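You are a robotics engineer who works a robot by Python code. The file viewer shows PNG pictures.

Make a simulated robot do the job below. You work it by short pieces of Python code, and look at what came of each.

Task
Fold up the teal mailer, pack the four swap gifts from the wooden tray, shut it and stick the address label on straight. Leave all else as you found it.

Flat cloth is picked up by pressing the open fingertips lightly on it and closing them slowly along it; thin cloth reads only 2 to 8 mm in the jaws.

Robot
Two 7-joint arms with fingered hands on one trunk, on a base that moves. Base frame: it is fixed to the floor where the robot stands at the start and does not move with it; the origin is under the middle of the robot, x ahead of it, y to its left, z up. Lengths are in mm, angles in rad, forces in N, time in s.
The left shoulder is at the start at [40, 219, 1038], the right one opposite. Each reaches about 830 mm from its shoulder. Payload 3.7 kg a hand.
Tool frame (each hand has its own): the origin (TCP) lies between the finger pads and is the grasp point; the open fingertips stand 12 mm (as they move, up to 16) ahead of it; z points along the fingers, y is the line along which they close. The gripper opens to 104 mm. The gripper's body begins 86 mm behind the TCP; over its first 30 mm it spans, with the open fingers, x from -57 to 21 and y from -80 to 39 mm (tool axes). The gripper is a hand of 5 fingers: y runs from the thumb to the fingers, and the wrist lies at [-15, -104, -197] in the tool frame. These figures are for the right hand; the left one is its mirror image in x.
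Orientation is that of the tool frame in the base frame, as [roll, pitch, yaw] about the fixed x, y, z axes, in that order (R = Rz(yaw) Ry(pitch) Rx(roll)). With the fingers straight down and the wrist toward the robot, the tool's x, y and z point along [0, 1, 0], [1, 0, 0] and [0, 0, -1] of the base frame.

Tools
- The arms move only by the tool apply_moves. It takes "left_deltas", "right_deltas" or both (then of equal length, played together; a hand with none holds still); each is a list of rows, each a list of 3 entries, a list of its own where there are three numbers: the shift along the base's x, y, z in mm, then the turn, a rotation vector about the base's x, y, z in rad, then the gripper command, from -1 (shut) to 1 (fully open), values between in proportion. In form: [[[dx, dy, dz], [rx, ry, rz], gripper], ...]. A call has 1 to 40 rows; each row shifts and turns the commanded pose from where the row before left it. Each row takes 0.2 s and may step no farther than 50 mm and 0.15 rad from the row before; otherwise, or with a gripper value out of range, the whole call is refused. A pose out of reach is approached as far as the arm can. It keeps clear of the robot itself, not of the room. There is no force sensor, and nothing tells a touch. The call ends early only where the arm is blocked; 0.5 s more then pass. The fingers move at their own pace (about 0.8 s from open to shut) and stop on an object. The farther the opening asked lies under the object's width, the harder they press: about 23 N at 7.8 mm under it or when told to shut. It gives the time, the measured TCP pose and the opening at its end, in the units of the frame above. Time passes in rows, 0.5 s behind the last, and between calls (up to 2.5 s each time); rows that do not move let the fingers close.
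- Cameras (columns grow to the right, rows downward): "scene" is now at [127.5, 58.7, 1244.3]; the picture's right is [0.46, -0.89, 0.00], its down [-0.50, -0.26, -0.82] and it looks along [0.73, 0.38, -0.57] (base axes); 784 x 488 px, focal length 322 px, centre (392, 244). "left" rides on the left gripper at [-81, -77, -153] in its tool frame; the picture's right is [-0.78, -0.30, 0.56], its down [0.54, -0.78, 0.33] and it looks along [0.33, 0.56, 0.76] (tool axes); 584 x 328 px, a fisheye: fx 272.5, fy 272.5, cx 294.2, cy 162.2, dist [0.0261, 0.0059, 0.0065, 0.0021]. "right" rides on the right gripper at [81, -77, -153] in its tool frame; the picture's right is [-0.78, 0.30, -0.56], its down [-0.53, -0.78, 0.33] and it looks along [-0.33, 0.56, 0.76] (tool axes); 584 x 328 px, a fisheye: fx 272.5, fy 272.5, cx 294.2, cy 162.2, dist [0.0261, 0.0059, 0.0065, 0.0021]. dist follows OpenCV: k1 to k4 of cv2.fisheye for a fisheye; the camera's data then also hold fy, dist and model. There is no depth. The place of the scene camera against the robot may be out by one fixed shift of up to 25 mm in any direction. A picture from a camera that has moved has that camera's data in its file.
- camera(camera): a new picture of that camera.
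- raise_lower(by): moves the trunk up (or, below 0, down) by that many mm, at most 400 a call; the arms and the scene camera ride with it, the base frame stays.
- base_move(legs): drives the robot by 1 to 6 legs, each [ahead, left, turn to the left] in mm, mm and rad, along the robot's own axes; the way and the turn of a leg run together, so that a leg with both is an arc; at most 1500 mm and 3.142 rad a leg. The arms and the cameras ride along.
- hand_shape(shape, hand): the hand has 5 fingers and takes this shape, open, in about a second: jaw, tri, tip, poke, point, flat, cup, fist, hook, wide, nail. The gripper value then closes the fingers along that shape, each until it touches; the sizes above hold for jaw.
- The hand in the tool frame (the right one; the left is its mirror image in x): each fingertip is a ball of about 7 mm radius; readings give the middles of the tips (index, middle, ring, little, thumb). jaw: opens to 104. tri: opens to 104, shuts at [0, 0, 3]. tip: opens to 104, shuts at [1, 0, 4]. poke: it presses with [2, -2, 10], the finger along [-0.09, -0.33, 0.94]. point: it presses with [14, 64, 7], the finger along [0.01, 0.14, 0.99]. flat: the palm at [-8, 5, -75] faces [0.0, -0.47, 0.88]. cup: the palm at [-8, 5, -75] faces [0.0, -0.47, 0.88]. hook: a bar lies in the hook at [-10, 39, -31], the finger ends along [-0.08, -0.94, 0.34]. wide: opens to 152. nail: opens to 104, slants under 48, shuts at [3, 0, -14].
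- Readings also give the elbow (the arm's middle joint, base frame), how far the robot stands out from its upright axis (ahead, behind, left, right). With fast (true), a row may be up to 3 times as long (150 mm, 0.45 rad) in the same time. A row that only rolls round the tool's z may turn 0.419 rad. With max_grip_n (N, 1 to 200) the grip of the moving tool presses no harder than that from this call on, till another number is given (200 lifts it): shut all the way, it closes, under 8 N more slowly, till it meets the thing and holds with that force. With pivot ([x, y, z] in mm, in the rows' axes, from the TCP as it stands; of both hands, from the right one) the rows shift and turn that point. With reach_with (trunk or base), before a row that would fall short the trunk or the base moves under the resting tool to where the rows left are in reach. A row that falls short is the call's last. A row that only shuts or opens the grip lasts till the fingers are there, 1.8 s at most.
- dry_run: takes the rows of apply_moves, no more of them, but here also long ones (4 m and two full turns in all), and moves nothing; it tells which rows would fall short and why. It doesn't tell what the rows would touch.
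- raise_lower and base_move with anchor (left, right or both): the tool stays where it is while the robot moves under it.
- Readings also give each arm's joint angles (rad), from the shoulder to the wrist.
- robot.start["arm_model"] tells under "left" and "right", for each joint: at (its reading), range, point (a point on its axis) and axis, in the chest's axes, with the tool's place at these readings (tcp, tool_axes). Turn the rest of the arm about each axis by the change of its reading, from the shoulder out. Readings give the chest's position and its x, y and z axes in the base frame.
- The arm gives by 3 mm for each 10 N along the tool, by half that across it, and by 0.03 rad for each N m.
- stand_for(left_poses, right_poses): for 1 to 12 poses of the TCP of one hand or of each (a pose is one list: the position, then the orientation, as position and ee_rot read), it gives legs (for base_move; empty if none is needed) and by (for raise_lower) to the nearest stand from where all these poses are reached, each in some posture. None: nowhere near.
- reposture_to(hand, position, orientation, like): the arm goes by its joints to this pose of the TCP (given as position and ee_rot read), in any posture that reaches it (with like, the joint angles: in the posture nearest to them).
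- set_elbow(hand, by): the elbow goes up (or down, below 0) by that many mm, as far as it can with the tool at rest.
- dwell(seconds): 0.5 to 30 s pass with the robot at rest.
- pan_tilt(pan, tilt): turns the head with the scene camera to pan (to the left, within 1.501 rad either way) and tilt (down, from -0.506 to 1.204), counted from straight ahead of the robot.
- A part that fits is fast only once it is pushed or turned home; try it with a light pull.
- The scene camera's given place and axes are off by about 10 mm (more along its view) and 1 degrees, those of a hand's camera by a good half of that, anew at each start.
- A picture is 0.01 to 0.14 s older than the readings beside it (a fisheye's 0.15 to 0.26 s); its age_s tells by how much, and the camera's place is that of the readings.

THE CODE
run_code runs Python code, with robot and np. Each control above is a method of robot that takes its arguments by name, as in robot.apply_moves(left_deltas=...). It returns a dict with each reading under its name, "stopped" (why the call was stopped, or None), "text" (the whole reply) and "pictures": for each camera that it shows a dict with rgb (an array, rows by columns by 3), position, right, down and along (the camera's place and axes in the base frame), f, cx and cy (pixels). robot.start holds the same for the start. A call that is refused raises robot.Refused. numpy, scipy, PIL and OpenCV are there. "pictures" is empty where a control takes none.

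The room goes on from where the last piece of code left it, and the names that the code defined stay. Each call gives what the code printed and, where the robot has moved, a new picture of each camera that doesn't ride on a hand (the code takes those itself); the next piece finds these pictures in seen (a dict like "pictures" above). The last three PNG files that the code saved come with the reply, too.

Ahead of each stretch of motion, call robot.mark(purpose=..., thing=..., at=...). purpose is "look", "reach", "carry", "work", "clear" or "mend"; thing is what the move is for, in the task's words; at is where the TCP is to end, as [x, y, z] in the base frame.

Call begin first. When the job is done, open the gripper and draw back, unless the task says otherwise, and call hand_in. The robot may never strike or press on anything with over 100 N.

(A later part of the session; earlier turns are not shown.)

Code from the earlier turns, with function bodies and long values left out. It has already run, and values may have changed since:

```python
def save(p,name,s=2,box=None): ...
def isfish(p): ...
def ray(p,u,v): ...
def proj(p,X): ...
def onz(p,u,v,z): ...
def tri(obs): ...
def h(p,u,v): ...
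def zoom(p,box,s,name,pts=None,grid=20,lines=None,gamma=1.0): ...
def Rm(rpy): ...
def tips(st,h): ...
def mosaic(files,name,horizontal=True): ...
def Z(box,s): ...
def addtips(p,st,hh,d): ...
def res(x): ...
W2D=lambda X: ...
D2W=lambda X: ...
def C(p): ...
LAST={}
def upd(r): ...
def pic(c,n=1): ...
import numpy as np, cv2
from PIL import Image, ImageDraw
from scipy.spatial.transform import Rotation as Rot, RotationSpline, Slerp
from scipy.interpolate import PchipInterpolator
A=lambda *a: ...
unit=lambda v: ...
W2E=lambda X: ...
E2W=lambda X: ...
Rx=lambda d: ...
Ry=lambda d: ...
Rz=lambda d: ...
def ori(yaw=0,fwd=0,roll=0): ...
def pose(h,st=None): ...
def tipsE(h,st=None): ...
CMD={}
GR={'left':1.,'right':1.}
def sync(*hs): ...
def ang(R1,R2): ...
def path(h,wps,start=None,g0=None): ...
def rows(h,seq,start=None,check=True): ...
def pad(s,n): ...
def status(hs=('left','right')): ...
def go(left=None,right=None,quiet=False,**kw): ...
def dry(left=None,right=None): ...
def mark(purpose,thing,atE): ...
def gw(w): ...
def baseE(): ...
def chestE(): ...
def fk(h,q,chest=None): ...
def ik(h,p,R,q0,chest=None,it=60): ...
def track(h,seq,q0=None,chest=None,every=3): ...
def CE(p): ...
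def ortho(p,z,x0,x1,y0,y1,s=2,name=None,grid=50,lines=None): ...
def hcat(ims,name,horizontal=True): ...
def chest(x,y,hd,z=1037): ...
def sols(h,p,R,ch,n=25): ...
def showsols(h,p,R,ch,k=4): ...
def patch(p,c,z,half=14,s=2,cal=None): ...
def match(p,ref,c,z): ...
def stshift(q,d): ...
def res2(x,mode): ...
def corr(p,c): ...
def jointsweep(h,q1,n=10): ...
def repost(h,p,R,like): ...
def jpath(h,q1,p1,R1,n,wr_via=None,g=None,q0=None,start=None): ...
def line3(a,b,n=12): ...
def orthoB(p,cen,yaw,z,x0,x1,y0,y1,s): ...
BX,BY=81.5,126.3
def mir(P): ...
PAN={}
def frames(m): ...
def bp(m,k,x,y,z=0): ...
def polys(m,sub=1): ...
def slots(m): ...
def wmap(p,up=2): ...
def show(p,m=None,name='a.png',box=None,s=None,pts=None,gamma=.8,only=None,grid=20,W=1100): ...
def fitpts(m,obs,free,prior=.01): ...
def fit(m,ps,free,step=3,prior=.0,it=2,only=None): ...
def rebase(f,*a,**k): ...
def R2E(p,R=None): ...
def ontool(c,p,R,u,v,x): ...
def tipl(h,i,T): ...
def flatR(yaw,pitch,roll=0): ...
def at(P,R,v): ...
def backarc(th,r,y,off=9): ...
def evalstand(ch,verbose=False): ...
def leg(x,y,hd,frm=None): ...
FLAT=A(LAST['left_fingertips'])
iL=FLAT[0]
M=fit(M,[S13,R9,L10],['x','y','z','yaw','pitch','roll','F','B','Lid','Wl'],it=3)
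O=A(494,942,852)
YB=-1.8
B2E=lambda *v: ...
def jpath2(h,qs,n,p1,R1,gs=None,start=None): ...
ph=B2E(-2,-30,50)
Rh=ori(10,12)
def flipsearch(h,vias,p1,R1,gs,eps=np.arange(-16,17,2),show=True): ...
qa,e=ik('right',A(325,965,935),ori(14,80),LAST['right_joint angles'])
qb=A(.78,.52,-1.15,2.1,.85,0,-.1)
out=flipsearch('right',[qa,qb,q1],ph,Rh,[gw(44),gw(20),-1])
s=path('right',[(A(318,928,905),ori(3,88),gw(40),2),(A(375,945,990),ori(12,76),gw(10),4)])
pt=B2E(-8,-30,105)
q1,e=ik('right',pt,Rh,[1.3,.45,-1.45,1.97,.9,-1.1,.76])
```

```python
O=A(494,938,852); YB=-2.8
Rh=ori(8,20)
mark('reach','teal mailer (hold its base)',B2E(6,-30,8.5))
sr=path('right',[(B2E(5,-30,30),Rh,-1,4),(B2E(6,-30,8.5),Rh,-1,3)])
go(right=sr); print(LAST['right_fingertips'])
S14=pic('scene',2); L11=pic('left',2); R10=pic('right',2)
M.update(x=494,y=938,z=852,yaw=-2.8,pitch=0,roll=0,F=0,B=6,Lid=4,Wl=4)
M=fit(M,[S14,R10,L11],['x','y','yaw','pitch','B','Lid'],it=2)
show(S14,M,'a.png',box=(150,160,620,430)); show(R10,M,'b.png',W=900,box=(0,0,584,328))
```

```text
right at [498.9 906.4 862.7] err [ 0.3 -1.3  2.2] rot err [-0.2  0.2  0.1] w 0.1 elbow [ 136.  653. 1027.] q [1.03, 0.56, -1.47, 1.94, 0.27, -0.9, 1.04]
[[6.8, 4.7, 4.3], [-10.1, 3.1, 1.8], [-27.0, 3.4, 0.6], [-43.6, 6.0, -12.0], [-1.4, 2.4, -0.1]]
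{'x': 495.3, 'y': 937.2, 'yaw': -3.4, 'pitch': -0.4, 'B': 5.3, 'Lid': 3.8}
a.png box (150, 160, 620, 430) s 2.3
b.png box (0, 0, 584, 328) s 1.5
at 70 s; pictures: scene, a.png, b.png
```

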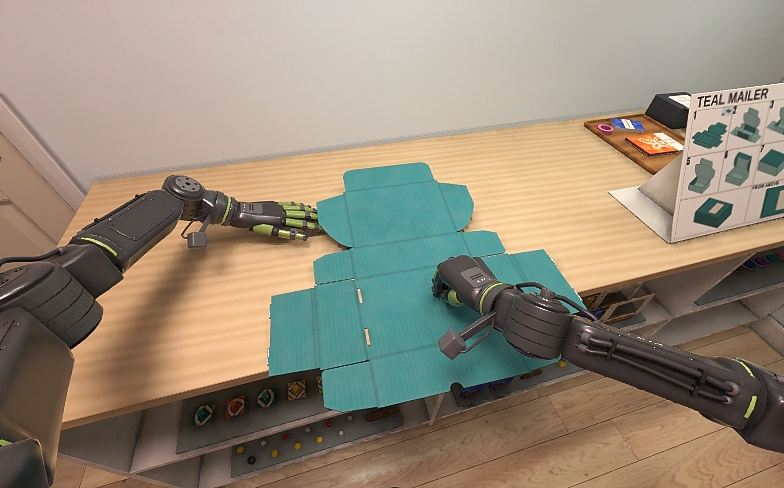

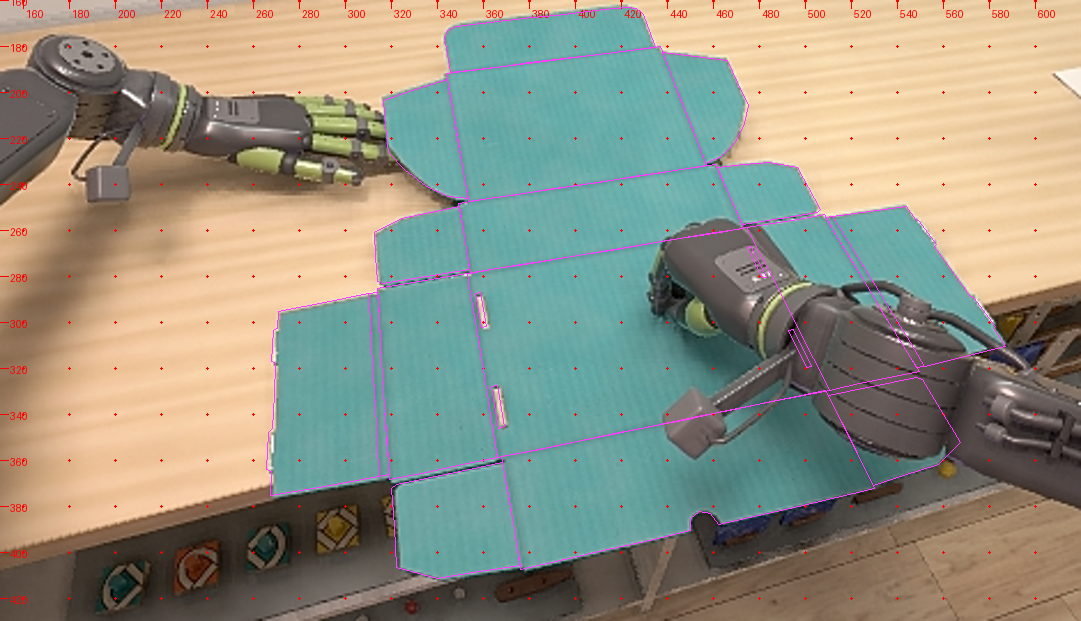

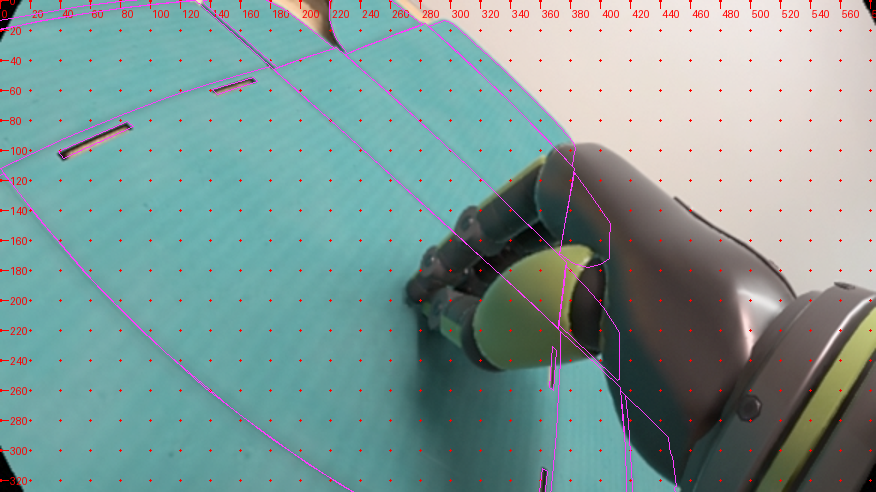

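```python
O=A(495.3,937.2,852); YB=-3.4
def backarc(th,r,y,off=9):
    t=np.radians(th); return B2E(BX+r*np.cos(t)+off*np.sin(t),y,r*np.sin(t)-off*np.cos(t))
def Lb(th,r,y,pt,n,yaw=-88):
    R=flatR(yaw+YB,pt); return (at(backarc(th,r,y),R,iL),R,1,n)
print(Rz(-YB)@(tipsE('left')[0]-O))
mark('work','teal mailer (back wall)',backarc(120,115,133))
sl=path('left',[Lb(12,153,147,-23,2),Lb(28,146,143,-18,3),Lb(50,135,139,-14,3),Lb(75,122,135,-12,3)])
sr=path('right',[(CMD['right'][0]+A(0,0,-2),None,-1,2)])
go(left=sl,right=sr)
S15=pic('scene',2); L12=pic('left',2); R11=pic('right',2)
M.update(B=66,Lid=10,Wl=8)
M=fit(M,[S15,R11,L12],['x','y','yaw','pitch','B','Lid','Wl'],it=2)
show(S15,M,'a.png'); show(L12,M,'b.png',W=900,box=(0,0,584,328))
```

```text
[224.1 171.8  13.2]
left at [ 637.4 1135.1  907. ] err [-0.3 -1.1  1.8] rot err [-0.   0.3  0.1] w 95.8 elbow [ 420. 1494. 1081.] q [0.78, 1.17, -0.95, 1.47, 2.44, -0.89, -1.4]
right at [498.5 908.5 862.5] err [-0.   0.8  4. ] rot err [-0.2 -0.   0. ] w 0.1 elbow [ 135.  655. 1027.] q [1.03, 0.56, -1.47, 1.94, 0.26, -0.89, 1.04]
{'x': 493.7, 'y': 933.0, 'yaw': -5.2, 'pitch': -1.1, 'B': 68.7, 'Lid': 10.3, 'Wl': 18.2}
a.png box (248, 87, 610, 428) s 2.6
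b.png box (0, 0, 584, 328) s 1.5
at 73 s; pictures: scene, a.png, b.png
```

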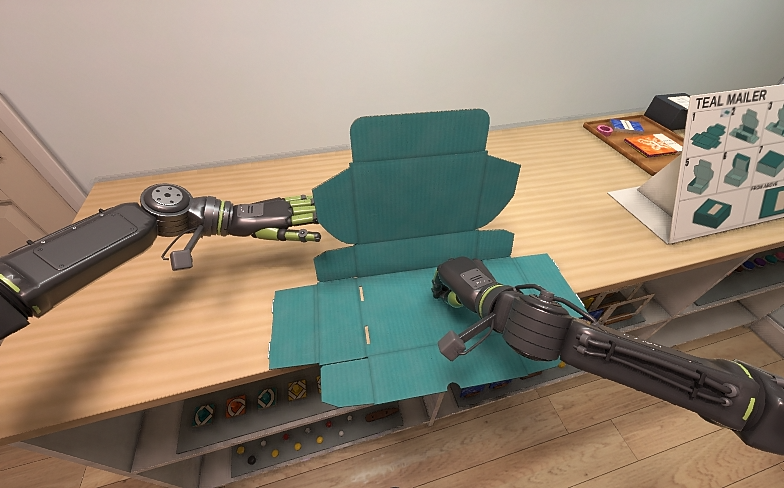

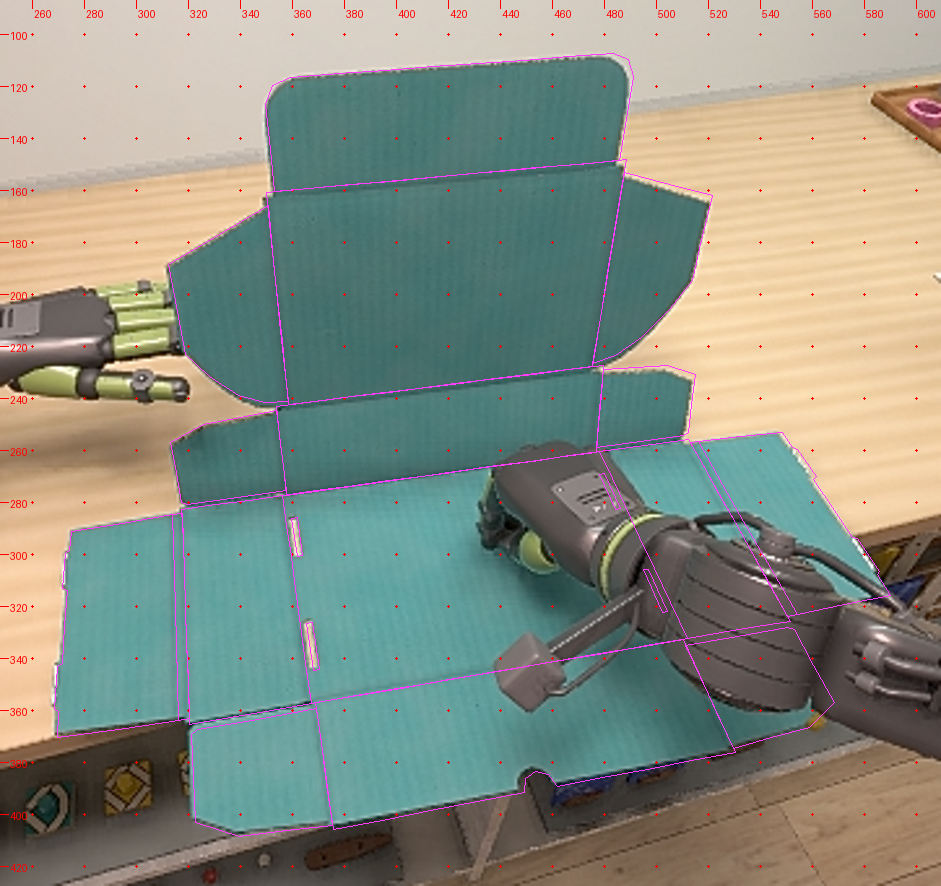

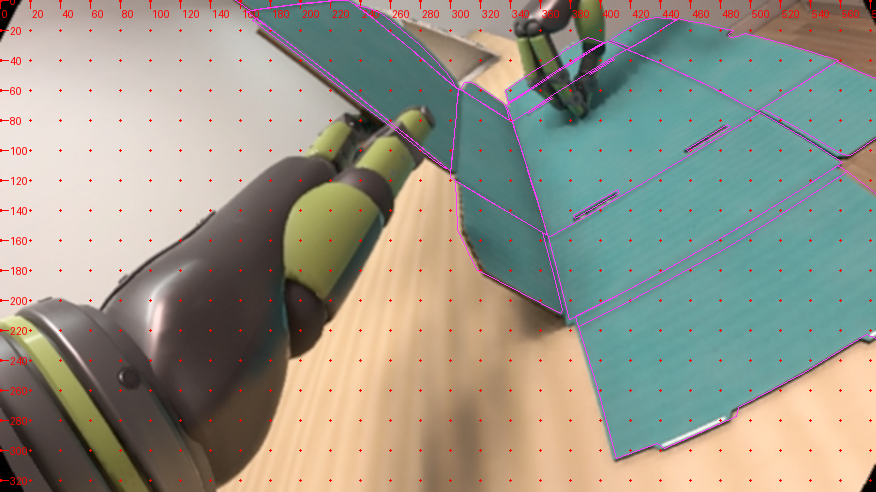

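```python
O=A(493.7,933,852); YB=-5.2
print(Rz(-YB)@(tipsE('left')[0]-O))
sl=path('left',[Lb(92,116,126,-11,3),Lb(108,113,121,-11,2),Lb(120,112,120,-12,2)])
sr=path('right',[(CMD['right'][0]+A(0,0,-1.5),None,-1,1)])
go(left=sl,right=sr)
S16=pic('scene',2); L13=pic('left',2); R12=pic('right',2)
M.update(B=113,Lid=10,Wl=5)
M=fit(M,[S16,R12,L13],['x','y','yaw','pitch','B','Lid','Wl'],it=2)
show(S16,M,'a.png',W=900); show(L13,M,'b.png',W=900,box=(0,0,584,328))
```

```text
[117.3 141.1 127.9]
left at [ 550.6 1119.9  894.1] err [-2.1 -0.6  2.9] rot err [-0.8  0.2 -0. ] w 0.0 elbow [ 396. 1524. 1091.] q [0.64, 1.3, -0.97, 1.81, 2.5, -0.65, -1.45]
right at [498.6 908.5 862.5] err [0.1 0.7 5.5] rot err [-0.1 -0.3  0.2] w 0.1 elbow [ 133.  654. 1026.] q [1.03, 0.56, -1.47, 1.94, 0.26, -0.89, 1.04]
{'x': 494.4, 'y': 932.5, 'yaw': -5.5, 'pitch': -1.5, 'B': 116.0, 'Lid': 6.4, 'Wl': 7.5}
a.png box (248, 204, 610, 426) s 2.5
b.png box (0, 0, 584, 328) s 1.5
at 75 s; pictures: scene, a.png, b.png
```

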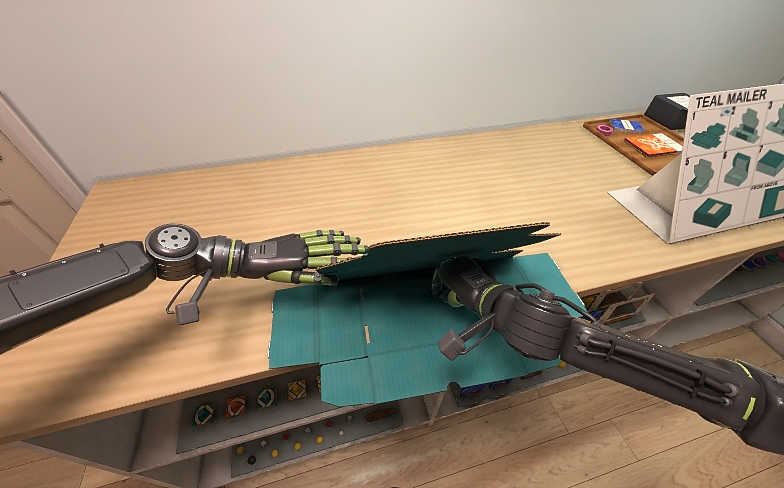

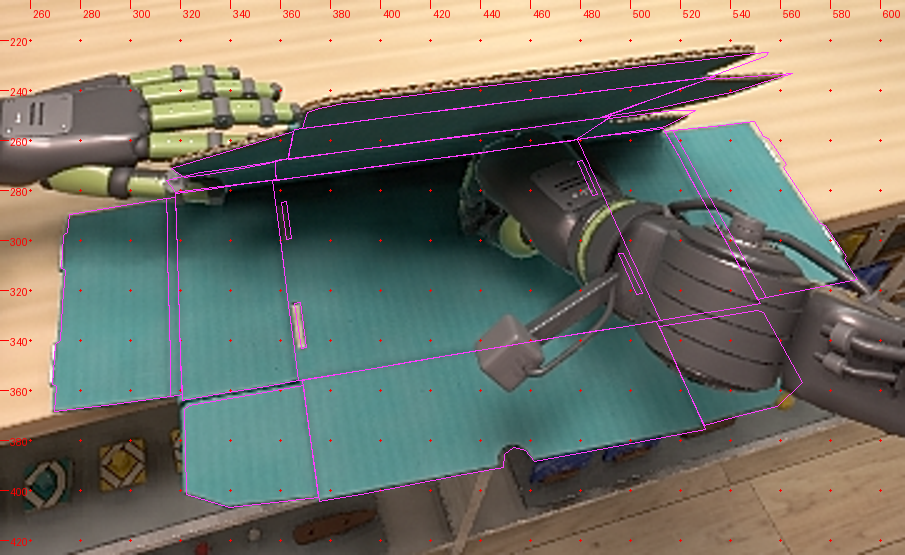

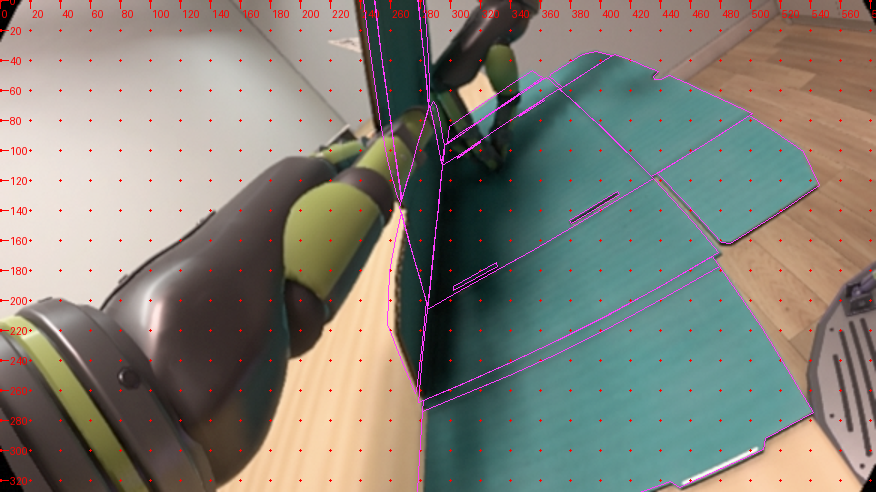

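```python
mark('clear','teal mailer (back wall)',backarc(80,115,150))
sl=path('left',[Lb(102,113,133,-12,2),Lb(84,115,150,-12,3)])
go(left=sl)
S17=pic('scene',2); L14=pic('left',2); R13=pic('right',2)
M.update(B=92,Lid=0,Wl=0,pitch=0)
M=fit(M,[S17,R13,L14],['x','y','yaw','pitch','B','Lid','Wl'],it=2)
show(S17,M,'a.png',W=900); show(L14,M,'b.png',W=900,box=(0,0,584,328))
```

```text
left at [ 622.8 1143.9  903.9] err [-1.5 -0.2  0.8] rot err [-0.2  0.2 -0. ] w 95.8 elbow [ 416. 1500. 1078.] q [0.74, 1.2, -0.93, 1.49, 2.47, -0.91, -1.44]
{'x': 497.1, 'y': 933.6, 'yaw': -5.0, 'pitch': -1.6, 'B': 83.2, 'Lid': 0.4, 'Wl': 6.5}
a.png box (247, 91, 608, 426) s 2.1
b.png box (0, 0, 584, 328) s 1.5
at 77 s; pictures: scene, a.png, b.png
```

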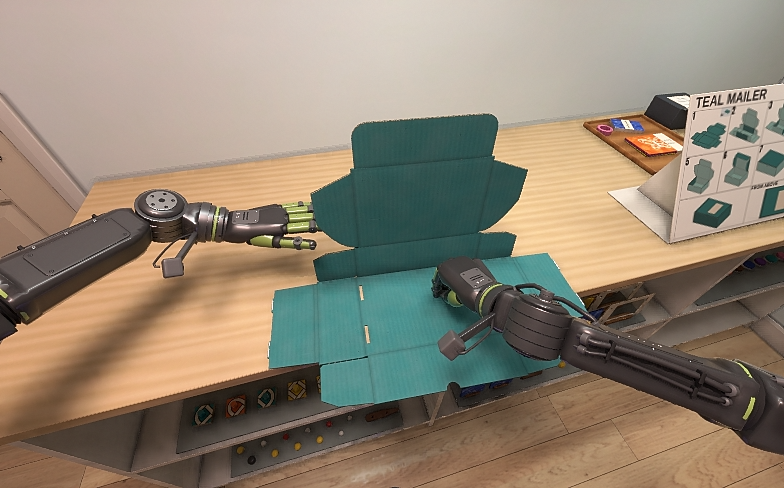

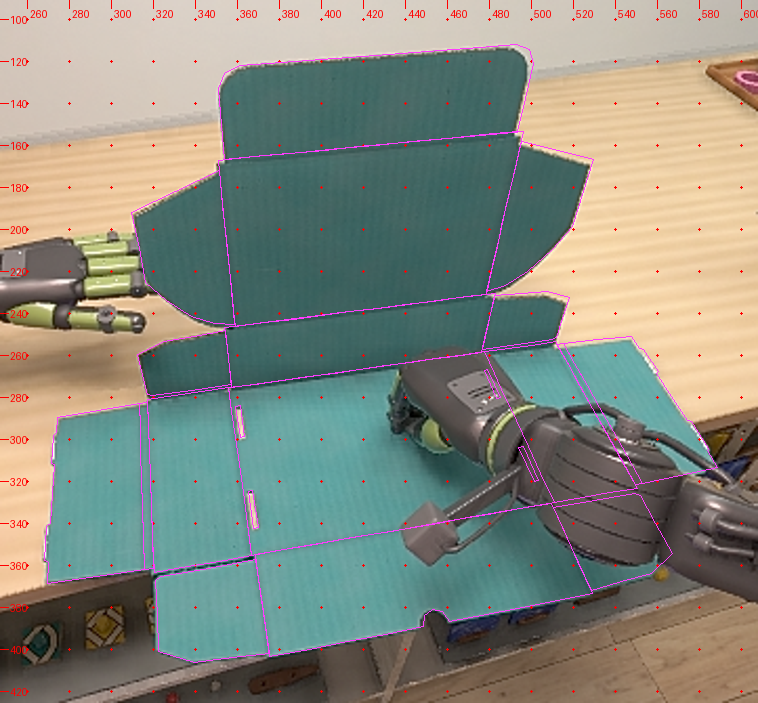

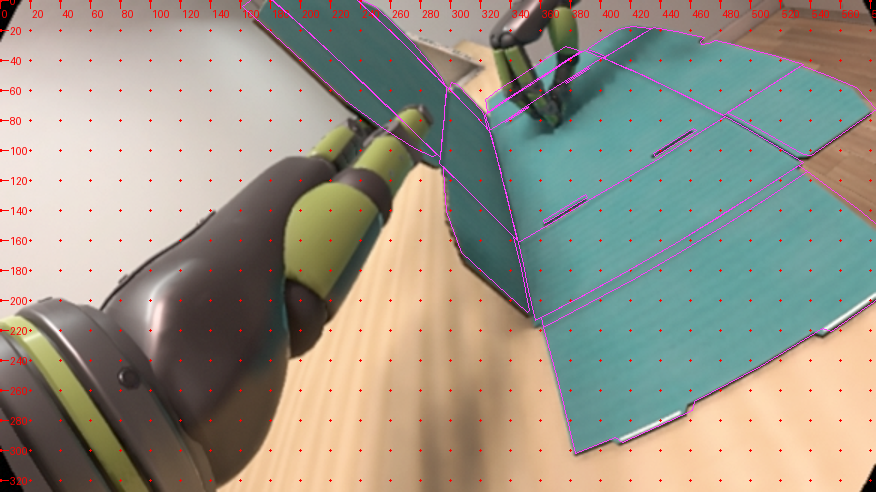

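```python
LIB4=r'''
def handballs(h,shape,w=0):
    "rough ball model in the tool frame (written for the right hand): x,y,z,r,part"
    K=A([(5,27,-77),(-13,29,-77),(-30,26,-80),(-46,20,-84)]); B=[]
    def seg(a,b,r0,r1,n,part):
        for t in np.linspace(0,1,n): B.append((*(A(a)+(A(b)-A(a))*t),r0+(r1-r0)*t,part))
    if shape=='flat':
        T=A([(11,93,-20.5),(-9.6,106,-18.8),(-32.7,97,-24),(-54.8,72.6,-32.7)])
        for i in range(4): seg(T[i],K[i],7,9,12,i)
        seg((40.7,56.6,-46.8),(36,14,-70),7.5,10,7,4); seg((36,10,-72),(18,-25,-98),15,16,5,4)
    else:
        T=A([(6,7+w/2,4),(-11,7+w/2,4),(-27.5,8+w/2,0),(-42.5,9+w/2,-12-7*w/104)])
        for i in range(4):
            mid=(T[i]*.55+K[i]*.45)+A(0,17-9*w/104,3); seg(T[i],mid,7,8.5,8,i); seg(mid,K[i],8.5,9,5,i)
        t=A(0,-8-w/2,3); m_=A(0,-34-w*.24,-42); seg(t,m_,7,10,8,4); seg(m_+A(0,-2,-8),(0,-42-w*.08,-88),15,18,5,4)
    for x in(2,-17,-38): seg((x,18,-84),(x*.6-7,-30,-112),17,22,4,5)
    seg((-15,-52,-132),(-15,-72,-155),35,35,2,6); B.append((-15,-104,-197,52,6)); B.append((81,-77,-153,26,7)); B.append((50,-85,-165,10,7))
    B=np.array(B)
    if h=='left': B[:,0]*=-1
    return B
PART=['index','middle','ring','little','thumb','palm','wrist','camera']
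def ballsE(h,shape,p,R,g):
    B=handballs(h,shape,(g+1)*52); return p+B[:,:3]@R.T,B[:,3],B[:,4].astype(int)
def pdist(m,k,X,T=None):
    "distance of points to the panel's mid plane polygon, and their height over it"
    R,t=(T or frames(m))[k]; q=(X-t)@R; q[:,2]+=1; P=A(PAN[k][3]); a=P; b=np.roll(P,-1,0); d=b-a
    u=np.clip(((q[:,None,:2]-a)*d).sum(-1)/(d*d).sum(-1),0,1); e=np.linalg.norm(q[:,None,:2]-a-u[...,None]*d,axis=-1).min(1)
    cr=((a[:,1]>q[:,None,1])!=(b[:,1]>q[:,None,1]))&(q[:,None,0]<d[:,0]*(q[:,None,1]-a[:,1])/np.where(d[:,1]==0,1e-9,d[:,1])+a[:,0])
    e[cr.sum(1)%2==1]=0
    return np.hypot(e,q[:,2])-1,q
def clear(m,h,shape,p,R,g,skip=(),lim=8,other=None):
    X,r,part=ballsE(h,shape,p,R,g); T=frames(m); o=[]
    for k in PAN:
        if k in skip: continue
        d=pdist(m,k,X,T)[0]-r; i=d.argmin()
        if d[i]<lim: o.append('%s-%s %.0f'%(k,PART[part[i]],d[i]))
    d=np.hypot(np.maximum(XE-X[:,0],0),np.maximum(X[:,2]-850,0)+np.maximum(815-X[:,2],0))-r; i=d.argmin()
    if d[i]<lim: o.append('desk-%s %.0f'%(PART[part[i]],d[i]))
    if other:
        Y,r2,p2=ballsE(*other); D=np.linalg.norm(X[:,None]-Y,axis=-1)-r[:,None]-r2; i,j=np.unravel_index(D.argmin(),D.shape)
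        if D[i,j]<30: o.append('HANDS %s-%s %.0f'%(PART[part[i]],PART[p2[j]],D[i,j]))
    return o
def pushsim(m,k,h,shape,seq,panels=None,other=None,every=1,start=None,amax=200,skip=()):
    "turn hinge k on as far as the hand's balls push it"
    m=dict(m); panels=panels or [k]; prev=start or (*CMD[h],GR[h])
    for n,(p,R,g) in enumerate(seq):
        c=''
        for t in(.34,.67,1):
            X,r,part=ballsE(h,shape,prev[0]+(p-prev[0])*t,Slerp([0,1],Rot.from_matrix([prev[1],R]))(t).as_matrix(),prev[2]+(g-prev[2])*t)
            while m[k]<amax:
                T=frames(m); best=None
                for j in panels:
                    d,q=pdist(m,j,X,T); d=d-r; i=d.argmin()
                    if d[i]<0 and(best is None or d[i]<best[0]): best=(d[i],j,PART[part[i]],q[i])
                if best is None: break
                c='%s by %s at (%.0f,%.0f,%.0f)'%(best[1],best[2],*best[3]); m[k]+=1.
        prev=(p,R,g)
        if n%every==0 or n==len(seq)-1: print(n,k,'%.0f'%m[k],c,clear(m,h,shape,p,R,g,skip=list(panels)+list(skip),other=other))
    return m
XE=442.5
'''
open('lib4.py','w').write(LIB4); exec(LIB4)
M.update(x=494.5,y=933,yaw=-5.2,pitch=0,B=84,Lid=0,Wl=0); O=A(494.5,933,852); YB=-5.2
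mL=FLAT[1]
def FL(P,yaw,pt,roll=0,v=None,h='left'):
    R=flatR(yaw+YB,pt,roll); v=A(mL if v is None else v)*A(1 if h=='left' else -1,1,1); return at(B2E(*P),R,v),R
def JW(P,yaw,f,roll=0,v=(0,0,0)):
    R=ori(yaw+YB,f,roll); return at(B2E(*P),R,v),R
Lw=[FL((-140,60,-12),-40,0),FL((-60,60,55),-40,-15),FL((-92,180,40),-40,-25),FL((-25,110,40),-100,-30),FL((-62,240,-12),-20,-5),FL((-55,160,110),-35,-10),JW((0,215,105),-90,55),JW((0,115,100),-90,55),JW((0,123,35),-90,0)]
Rw=[JW((-20,-30,10),10,-15),JW((0,-30,10),10,0)]
for d in(470,510,550):
  for z in(1110,1168,1230):
    c=B2E(-d,0,0); print(d,z,evalstand(chest(c[0],c[1],YB,z)).tolist())
```

```text
470 1110 [0.21, -0.16, -0.1, 0.61, 0.26, -0.2, 0.24, 0.34, 0.78, 0.63, 0.54]
470 1168 [0.42, 0.1, 0.1, 0.68, 0.42, 0.07, 0.28, 0.36, 0.85, 0.56, 0.5]
470 1230 [0.67, 0.28, 0.26, 0.72, 0.54, 0.23, 0.51, 0.78, 0.94, 0.51, 0.64]
510 1110 [0.26, 0.08, 0.08, 0.54, 0.32, 0.06, 0.49, 0.75, 0.75, 0.63, 0.57]
510 1168 [0.47, 0.21, 0.19, 0.6, 0.51, 0.16, 0.48, 0.76, 0.91, 0.57, 0.55]
510 1230 [0.72, 0.38, 0.34, 0.64, 0.68, 0.32, 0.4, 0.7, 0.88, 0.59, 0.73]
550 1110 [0.33, 0.2, 0.2, 0.54, 0.4, 0.18, 0.39, 0.48, 0.73, 0.64, 0.58]
550 1168 [0.53, 0.32, 0.3, 0.54, 0.59, 0.27, 0.33, 0.66, 0.75, 0.59, 0.65]
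550 1230 [0.78, 0.48, 0.44, 0.62, 0.81, 0.42, -0.03, 0.45, 0.82, 0.67, 0.76]
at 77 s; pictures: none, as the robot has not moved
```

```python
def wp(pr,g,n): return (pr[0],pr[1],g,n)
sl=path('left',[wp(FL((104,186,80),-88,-20,v=iL),1,2),wp(FL((98,183,43),-88,-25,v=iL),1,2),wp(FL((56,175,42),-88,-26,v=iL),1,3),wp(FL((38,141,40),-84,-27),1,3),wp(FL((36,111,42),-68,-28),1,3)])
oth=('right','jaw',*CMD['right'],-1)
m2=pushsim(M,'eBl','left','flat',sl,other=oth); dry(left=sl)
```

```text
0 eBl 0  []
1 eBl 0  []
2 eBl 0  []
3 eBl 0  []
4 eBl 7 eBl by index at (125,181,-7) []
5 eBl 24 eBl by index at (123,179,-8) []
6 eBl 39 eBl by index at (121,182,-7) []
7 eBl 52 eBl by index at (118,186,-7) []
8 eBl 66 eBl by middle at (119,167,-8) []
9 eBl 80 eBl by middle at (117,173,-7) []
10 eBl 90 eBl by middle at (116,173,-7) []
11 eBl 102 eBl by middle at (117,173,-8) []
12 eBl 115 eBl by middle at (118,174,-8) []
every row is in reach
left fingertips at the last pose, as now bent (base frame): [[-524.0, 1039.0, 900.0], [-507.0, 1056.0, 895.0], [-508.0, 1081.0, 898.0], [-523.0, 1110.0, 905.0], [-575.0, 1028.0, 911.0]]
at 77 s; pictures: scene
```

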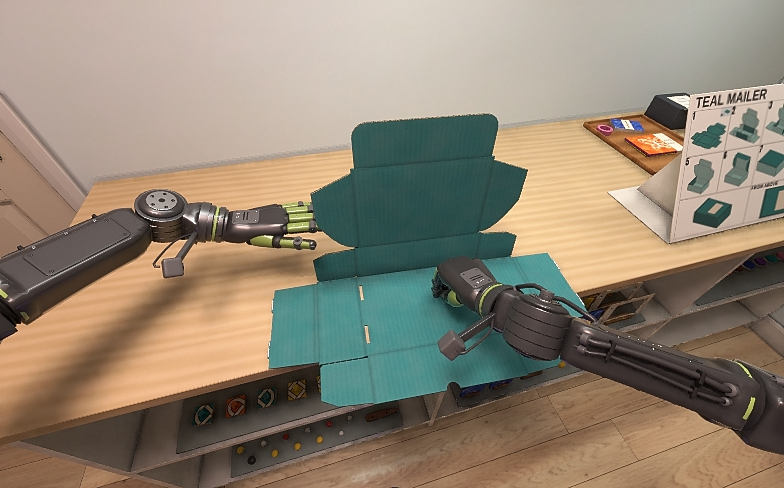

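```python
mark('work','teal mailer (back left ear)',FL((36,111,42),-68,-28)[0])
sl2=path('left',[wp(FL((20,150,50),-66,-26),1,2),wp(FL((-10,205,85),-62,-20),1,3)],start=sl[-1][:2])
go(left=sl+sl2)
S18=pic('scene',2); L15=pic('left',2); R14=pic('right',2)
M.update(eBl=80)
M=fit(M,[S18,R14,L15],['x','y','yaw','B','Lid','Wl','eBl'],it=2)
show(S18,M,'a.png',W=900); show(L15,M,'b.png',W=900,box=(0,0,584,328))
```

```text
left at [ 455.3 1219.4  883. ] err [-3.  -0.5  1. ] rot err [-0.  -0.  -0.1] w 0.2 elbow [ 291. 1591. 1200.] q [0.98, 1.84, -1.71, 2.38, 0.63, 0.03, 0.47]
{'x': 494.7, 'y': 937.1, 'yaw': -5.1, 'B': 49.6, 'Lid': -12.9, 'Wl': 14.8, 'eBl': 91.6}
a.png box (245, 100, 608, 426) s 2.2
b.png box (0, 0, 584, 328) s 1.5
at 81 s; pictures: scene, a.png, b.png
```

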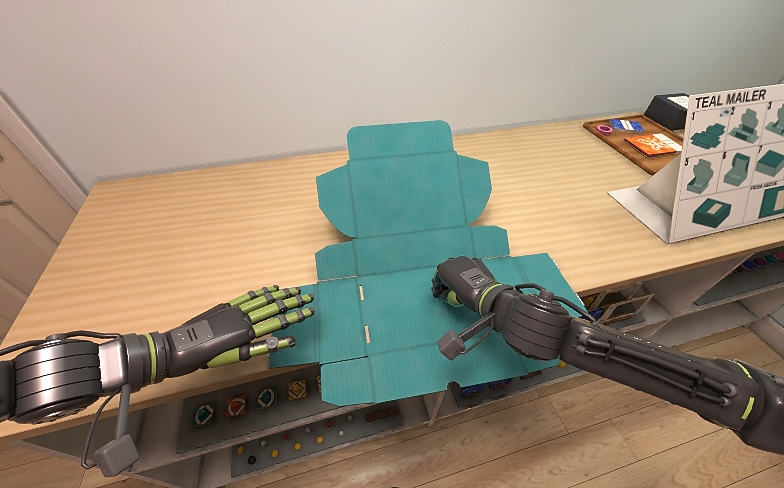

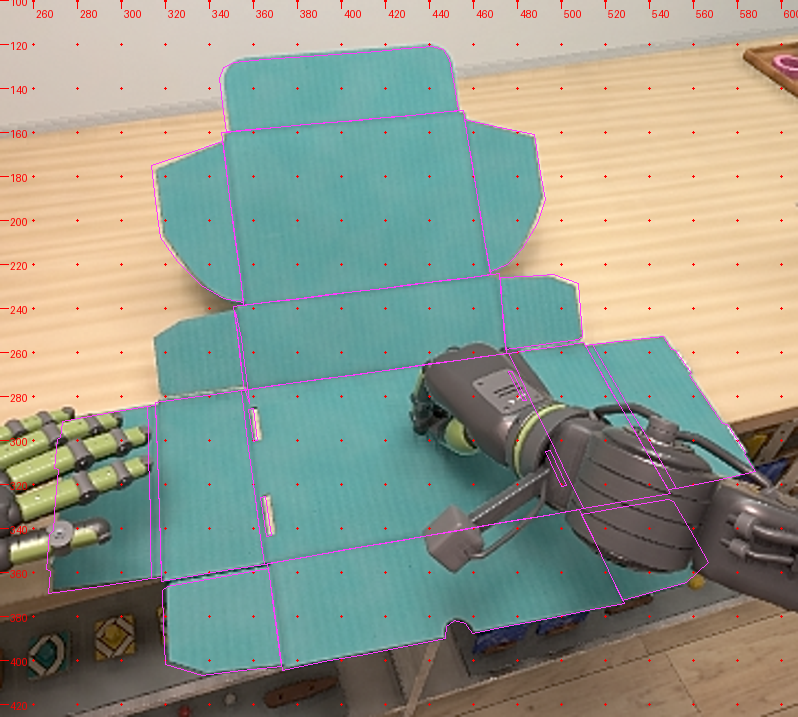

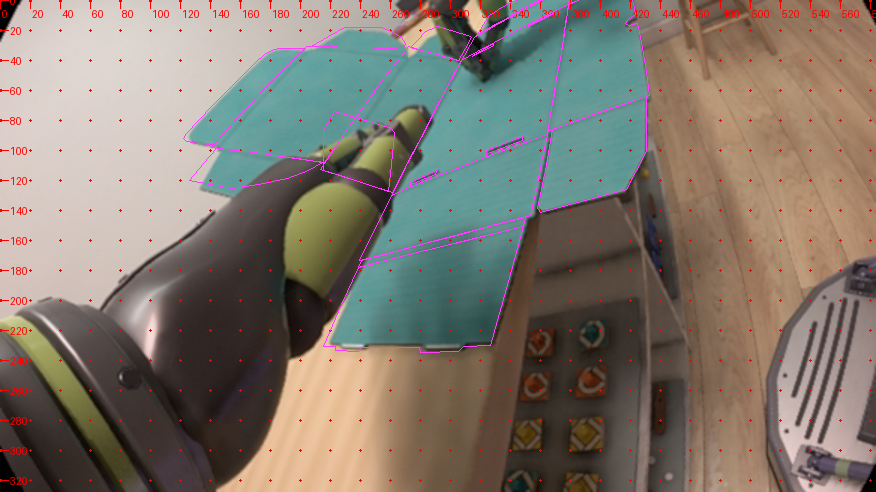

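```python
M.update(x=494.5,y=933,yaw=-5.2,B=40,Lid=0,Wl=0,eBl=0)
M=fit(M,[S18,R14,L15],['x','y','yaw','B','Lid','Wl','eBl'],it=2)
upd(robot.dwell(seconds=2))
S19=pic('scene',2); L16=pic('left',2); R15=pic('right',2)
M=fit(M,[S19,R15,L16],['B','Lid','Wl','eBl'],it=2)
show(L16,M,'b.png',W=900,box=(80,0,400,180))
# enlarge the earlier picture at 84 degrees: was the index finger touching the wing?
a=Image.fromarray(S17['rgb']).crop((270,180,360,290)).resize((720,880),Image.BICUBIC); b=Image.fromarray(L14['rgb']).crop((190,30,320,160)).resize((880,880),Image.BICUBIC); hcat([a,b],'a.png')
m_=dict(M,B=84,Lid=0.4,Wl=0,eBl=0); X=tipsE('left',S17['st']); print(pdist(m_,'Wl',X))
```

```text
{'x': 493.8, 'y': 935.5, 'yaw': -5.1, 'B': 39.4, 'Lid': 0.8, 'Wl': 3.6, 'eBl': -1.8}
{'B': 38.9, 'Lid': 1.6, 'Wl': 11.1, 'eBl': -8.6}
b.png box (80, 0, 400, 180) s 2.8
(array([ 4.6, 26.8, 49.4, 71.2, 30.1]), array([[204.5, 146.3,  -5.6],
       [204.4, 136.3, -27.8],
       [206.9, 146.6, -50.4],
       [208.9, 172.6, -72.2],
       [200.1, 190.7,  24. ]]))
at 83 s; pictures: scene, b.png, a.png
```

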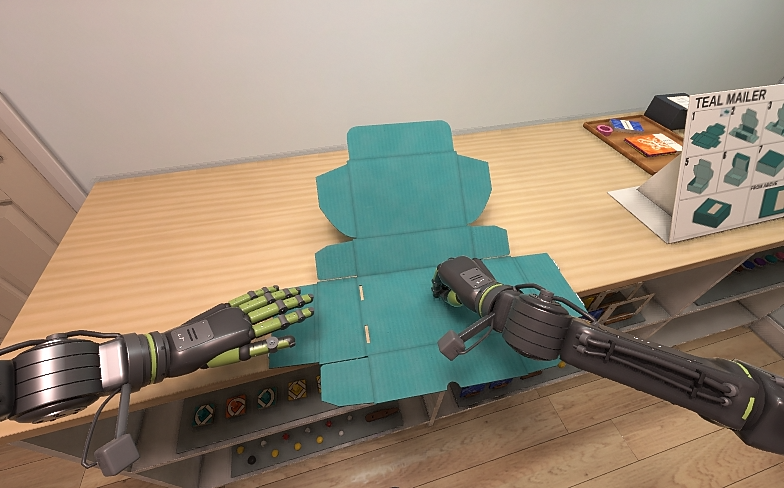

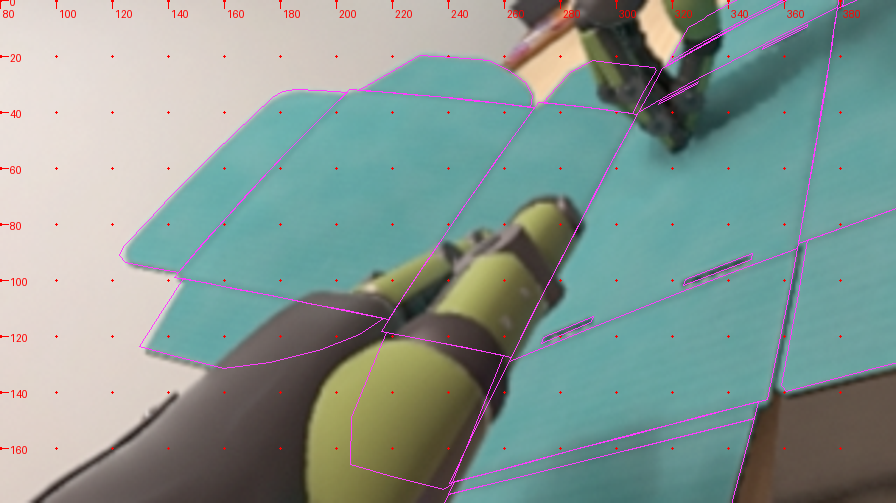

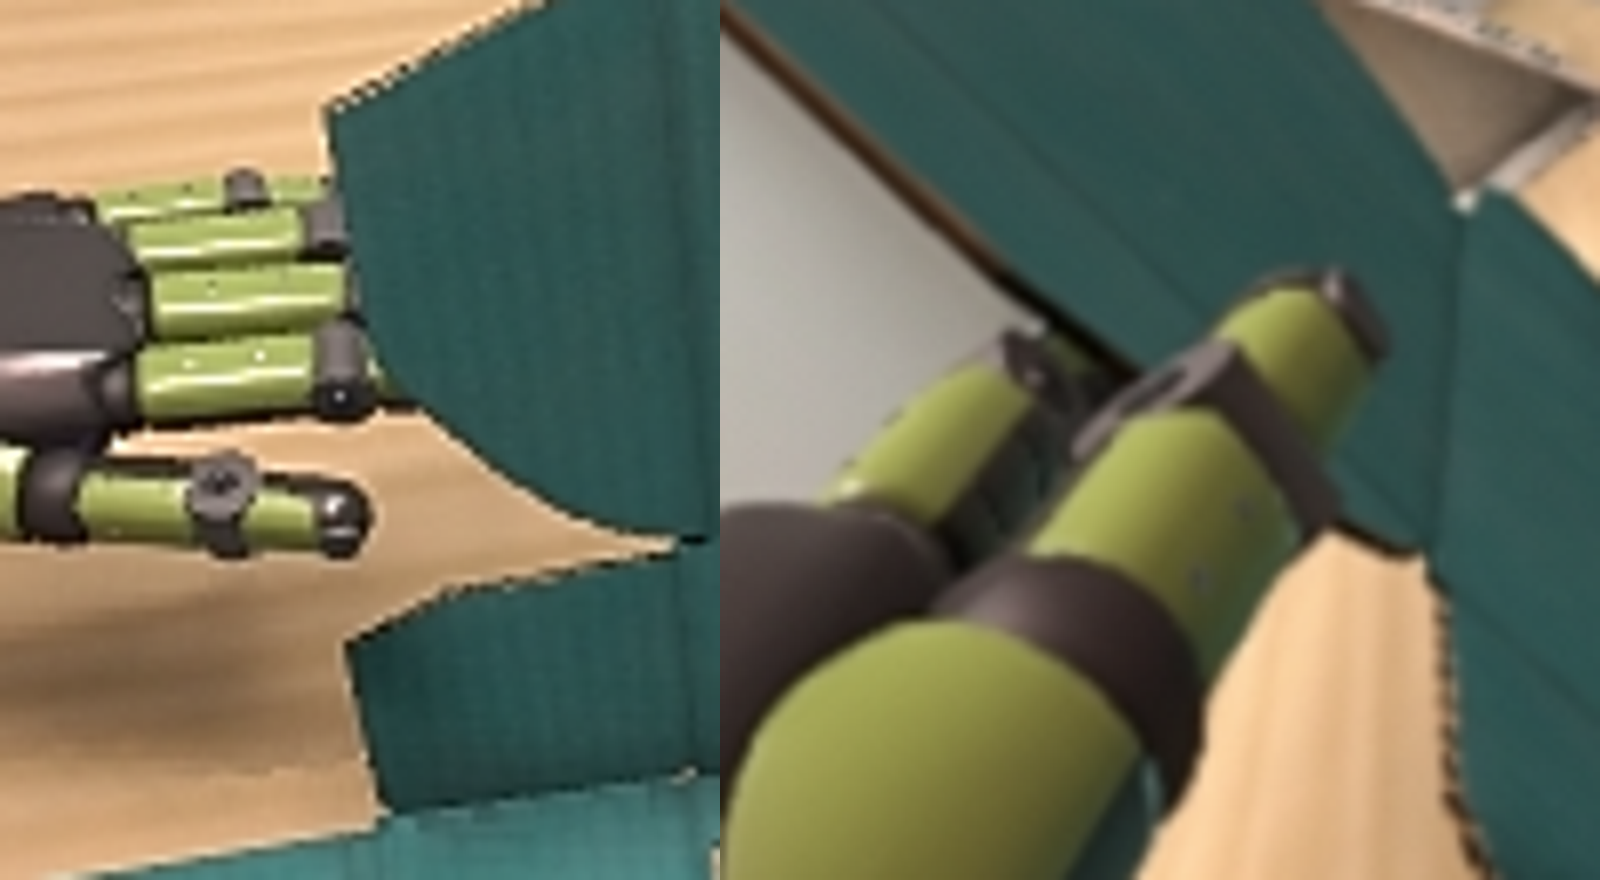

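```python
M.update(x=494.2,y=934.5,yaw=-5.1,B=39,Lid=0,Wl=0,eBl=0); O=A(494.2,934.5,852); YB=-5.1
sl=path('left',[wp(FL((110,222,85),-80,-20),1,4),wp(FL((215,215,55),-88,-20),1,3),Lb(27,138,147,-18,3),Lb(50,130,136,-14,3),Lb(75,120,128,-12,3),Lb(100,113,122,-11,3),Lb(123,112,120,-12,3)])
m2=pushsim(M,'B','left','flat',sl,panels=['B','Lid','Wl','eBl'],other=oth,every=2); dry(left=sl); track('left',sl,every=4)
```

```text
0 B 39  []
2 B 39  []
4 B 39  []
6 B 39  []
8 B 39  []
10 B 39  []
12 B 53 Wl by index at (221,182,-7) []
14 B 69 Wl by index at (215,176,-8) []
16 B 84 Wl by index at (207,172,-8) []
18 B 100 Wl by index at (195,122,-6) []
20 B 116 Wl by index at (194,120,-7) []
21 B 123 Wl by index at (194,120,-6) []
every row is in reach
left fingertips at the last pose, as now bent (base frame): [[-521.0, 1055.0, 956.0], [-498.0, 1065.0, 957.0], [-490.0, 1089.0, 957.0], [-496.0, 1122.0, 957.0], [-573.0, 1063.0, 958.0]]
3 [ 606. 1237.  882.] elb [ 399. 1531. 1195.] wr [ 607. 1405. 1030.] q [-0.93, 1.78, 0.33, 1.62, -0.08, 0.71, 1.27] margin 0.22 j1 
5 [ 699. 1230.  860.] elb [ 487. 1386. 1246.] wr [ 726. 1391. 1076.] q [-1.13, 2.36, 0.0, 1.05, 0.83, 1.21, 0.82] margin 0.02 j1 ERR 0.46
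6 [ 723. 1223.  852.] elb [ 490. 1371. 1250.] wr [ 753. 1384. 1120.] q [-1.13, 2.41, 0.0, 0.89, 0.87, 1.31, 0.85] margin 0.02 j1 ERR 0.77
7 [ 727. 1199.  852.] elb [ 492. 1359. 1254.] wr [ 756. 1362. 1125.] q [-1.13, 2.46, 0.0, 0.89, 0.91, 1.29, 0.85] margin 0.02 j1 ERR 0.81
8 [ 729. 1162.  852.] elb [ 495. 1338. 1260.] wr [ 758. 1328. 1130.] q [-1.13, 2.52, 0.0, 0.91, 0.97, 1.26, 0.86] margin 0.02 j1 ERR 0.84
9 [ 730. 1140.  852.] elb [ 495. 1331. 1261.] wr [ 758. 1311. 1132.] q [-1.13, 2.55, 0.02, 0.92, 0.99, 1.23, 0.86] margin 0.02 j1 ERR 0.86
10 [ 724. 1134.  859.] elb [ 495. 1331. 1261.] wr [ 753. 1308. 1124.] q [-1.13, 2.55, 0.03, 0.95, 1.01, 1.23, 0.85] margin 0.02 j1 ERR 0.80
11 [ 709. 1130.  874.] elb [ 495. 1331. 1261.] wr [ 742. 1305. 1104.] q [-1.13, 2.55, 0.02, 1.03, 1.02, 1.21, 0.82] margin 0.02 j1 ERR 0.61
12 [ 693. 1128.  886.] elb [ 495. 1332. 1261.] wr [ 726. 1303. 1083.] q [-1.13, 2.55, 0.0, 1.12, 1.03, 1.2, 0.78] margin 0.02 j1 ERR 0.43
13 [ 677. 1126.  894.] elb [ 495. 1336. 1260.] wr [ 709. 1303. 1062.] q [-1.13, 2.53, 0.0, 1.21, 1.03, 1.17, 0.75] margin 0.02 j1 ERR 0.27
14 [ 659. 1124.  900.] elb [ 494. 1342. 1259.] wr [ 687. 1305. 1041.] q [-1.13, 2.51, 0.0, 1.3, 1.02, 1.13, 0.71] margin 0.02 j1 ERR 0.10
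15 [ 641. 1122.  903.] elb [ 493. 1346. 1260.] wr [ 666. 1307. 1026.] q [-1.12, 2.5, -0.02, 1.4, 1.04, 1.1, 0.65] margin 0.03 j1 
19 [ 575. 1120.  899.] elb [ 482. 1362. 1282.] wr [ 600. 1306. 1020.] q [-1.01, 2.47, -0.08, 1.7, 1.12, 1.0, 0.43] margin 0.10 j2 
21 [ 548. 1123.  888.] elb [ 480. 1368. 1283.] wr [ 573. 1308. 1012.] q [-1.0, 2.45, -0.09, 1.81, 1.16, 0.95, 0.33] margin 0.11 j2
at 83 s; pictures: scene
```

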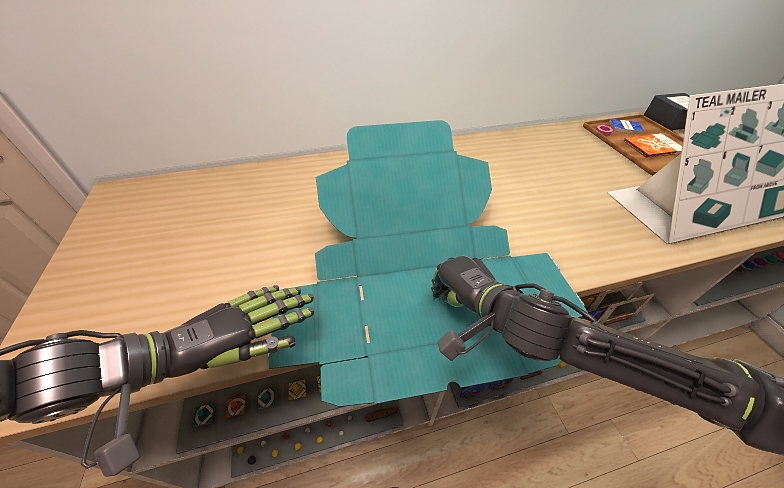

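```python
mark('mend','teal mailer (back wall)',sl[-1][0])
go(left=sl)
S20=pic('scene',2); L17=pic('left',2); R16=pic('right',2)
M.update(B=120,Lid=4)
M=fit(M,[S20,R16,L17],['x','y','yaw','B','Lid','Wl'],it=2)
show(L17,M,'b.png',W=900,box=(150,0,584,328))
```

```text
left at [ 546.3 1122.3  890.3] err [-1.3 -0.2  1.8] rot err [-0.2  0.2  0.2] w 95.7 elbow [ 375. 1525. 1051.] q [0.26, 1.2, -0.5, 1.83, -0.92, 0.76, 1.88]
{'x': 495.3, 'y': 932.1, 'yaw': -5.4, 'B': 121.5, 'Lid': 0.8, 'Wl': 7.7}
b.png box (150, 0, 584, 328) s 2.1
at 88 s; pictures: scene, b.png
```

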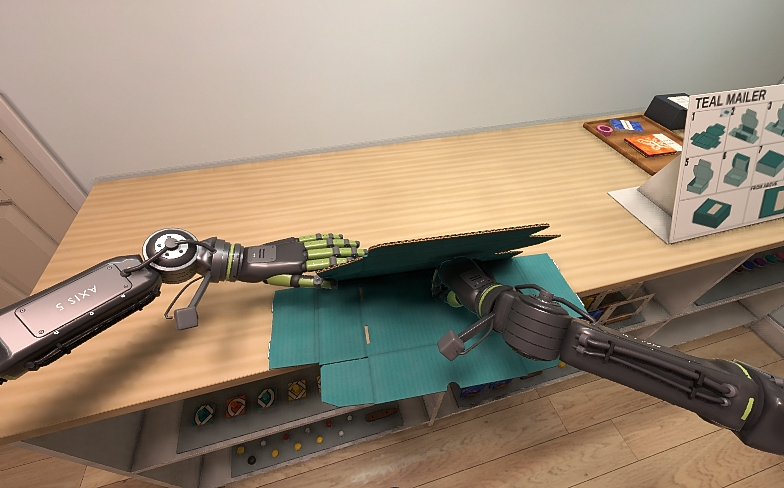

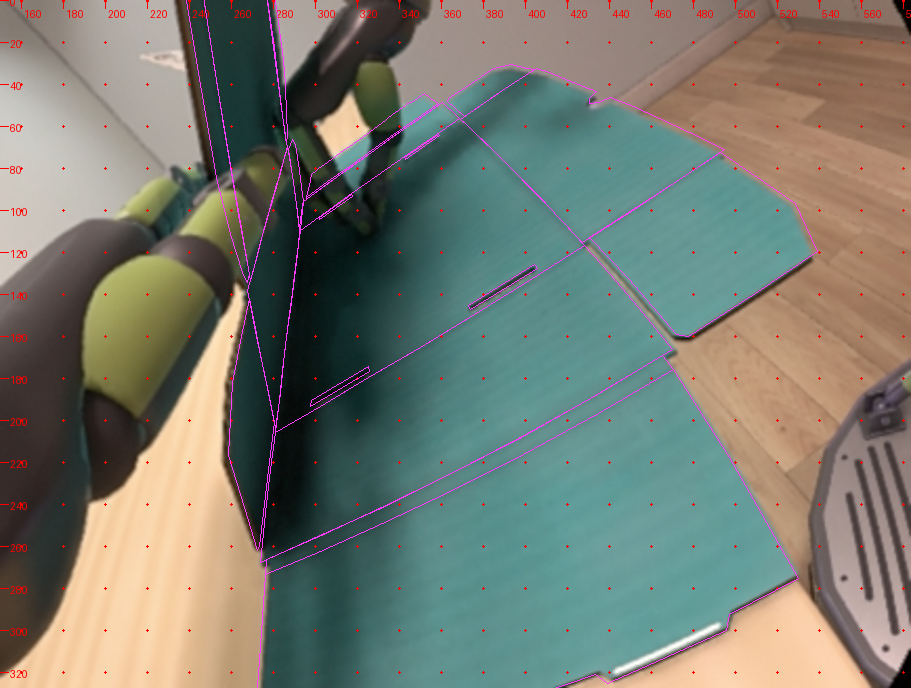

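```python
mark('clear','teal mailer (back wall)',Lb(70,115,140,-12,3)[0])
for th,y in[(98,132),(84,138),(70,140),(56,140)]:
    go(left=path('left',[Lb(th,116,y,-12,3 if th==98 else 2)]),quiet=True)
    Sx=pic('scene'); Lx=pic('left'); Rx_=pic('right')
    M.update(B=th+2)
    M=fit(M,[Sx,Rx_,Lx],['B','Lid'],it=2,step=5)
    gap=pdist(dict(M,Wl=0),'Wl',tipsE('left'))[1][0]; print(th,'index tip rel. to wing',gap)
    if gap[2]<-14: break
show(Lx,M,'b.png',W=900,box=(100,0,584,328))
```

```text
{'B': 96.8, 'Lid': 3.4}
98 index tip rel. to wing [202.  132.2  -6.6]
{'B': 82.9, 'Lid': 2.6}
84 index tip rel. to wing [203.7 140.   -2.1]
{'B': 69.9, 'Lid': 3.2}
70 index tip rel. to wing [205.6 141.2  -2.6]
{'B': 56.6, 'Lid': 2.6}
56 index tip rel. to wing [201.6 142.6  -4.5]
b.png box (100, 0, 584, 328) s 1.9
at 91 s; pictures: scene, b.png
```

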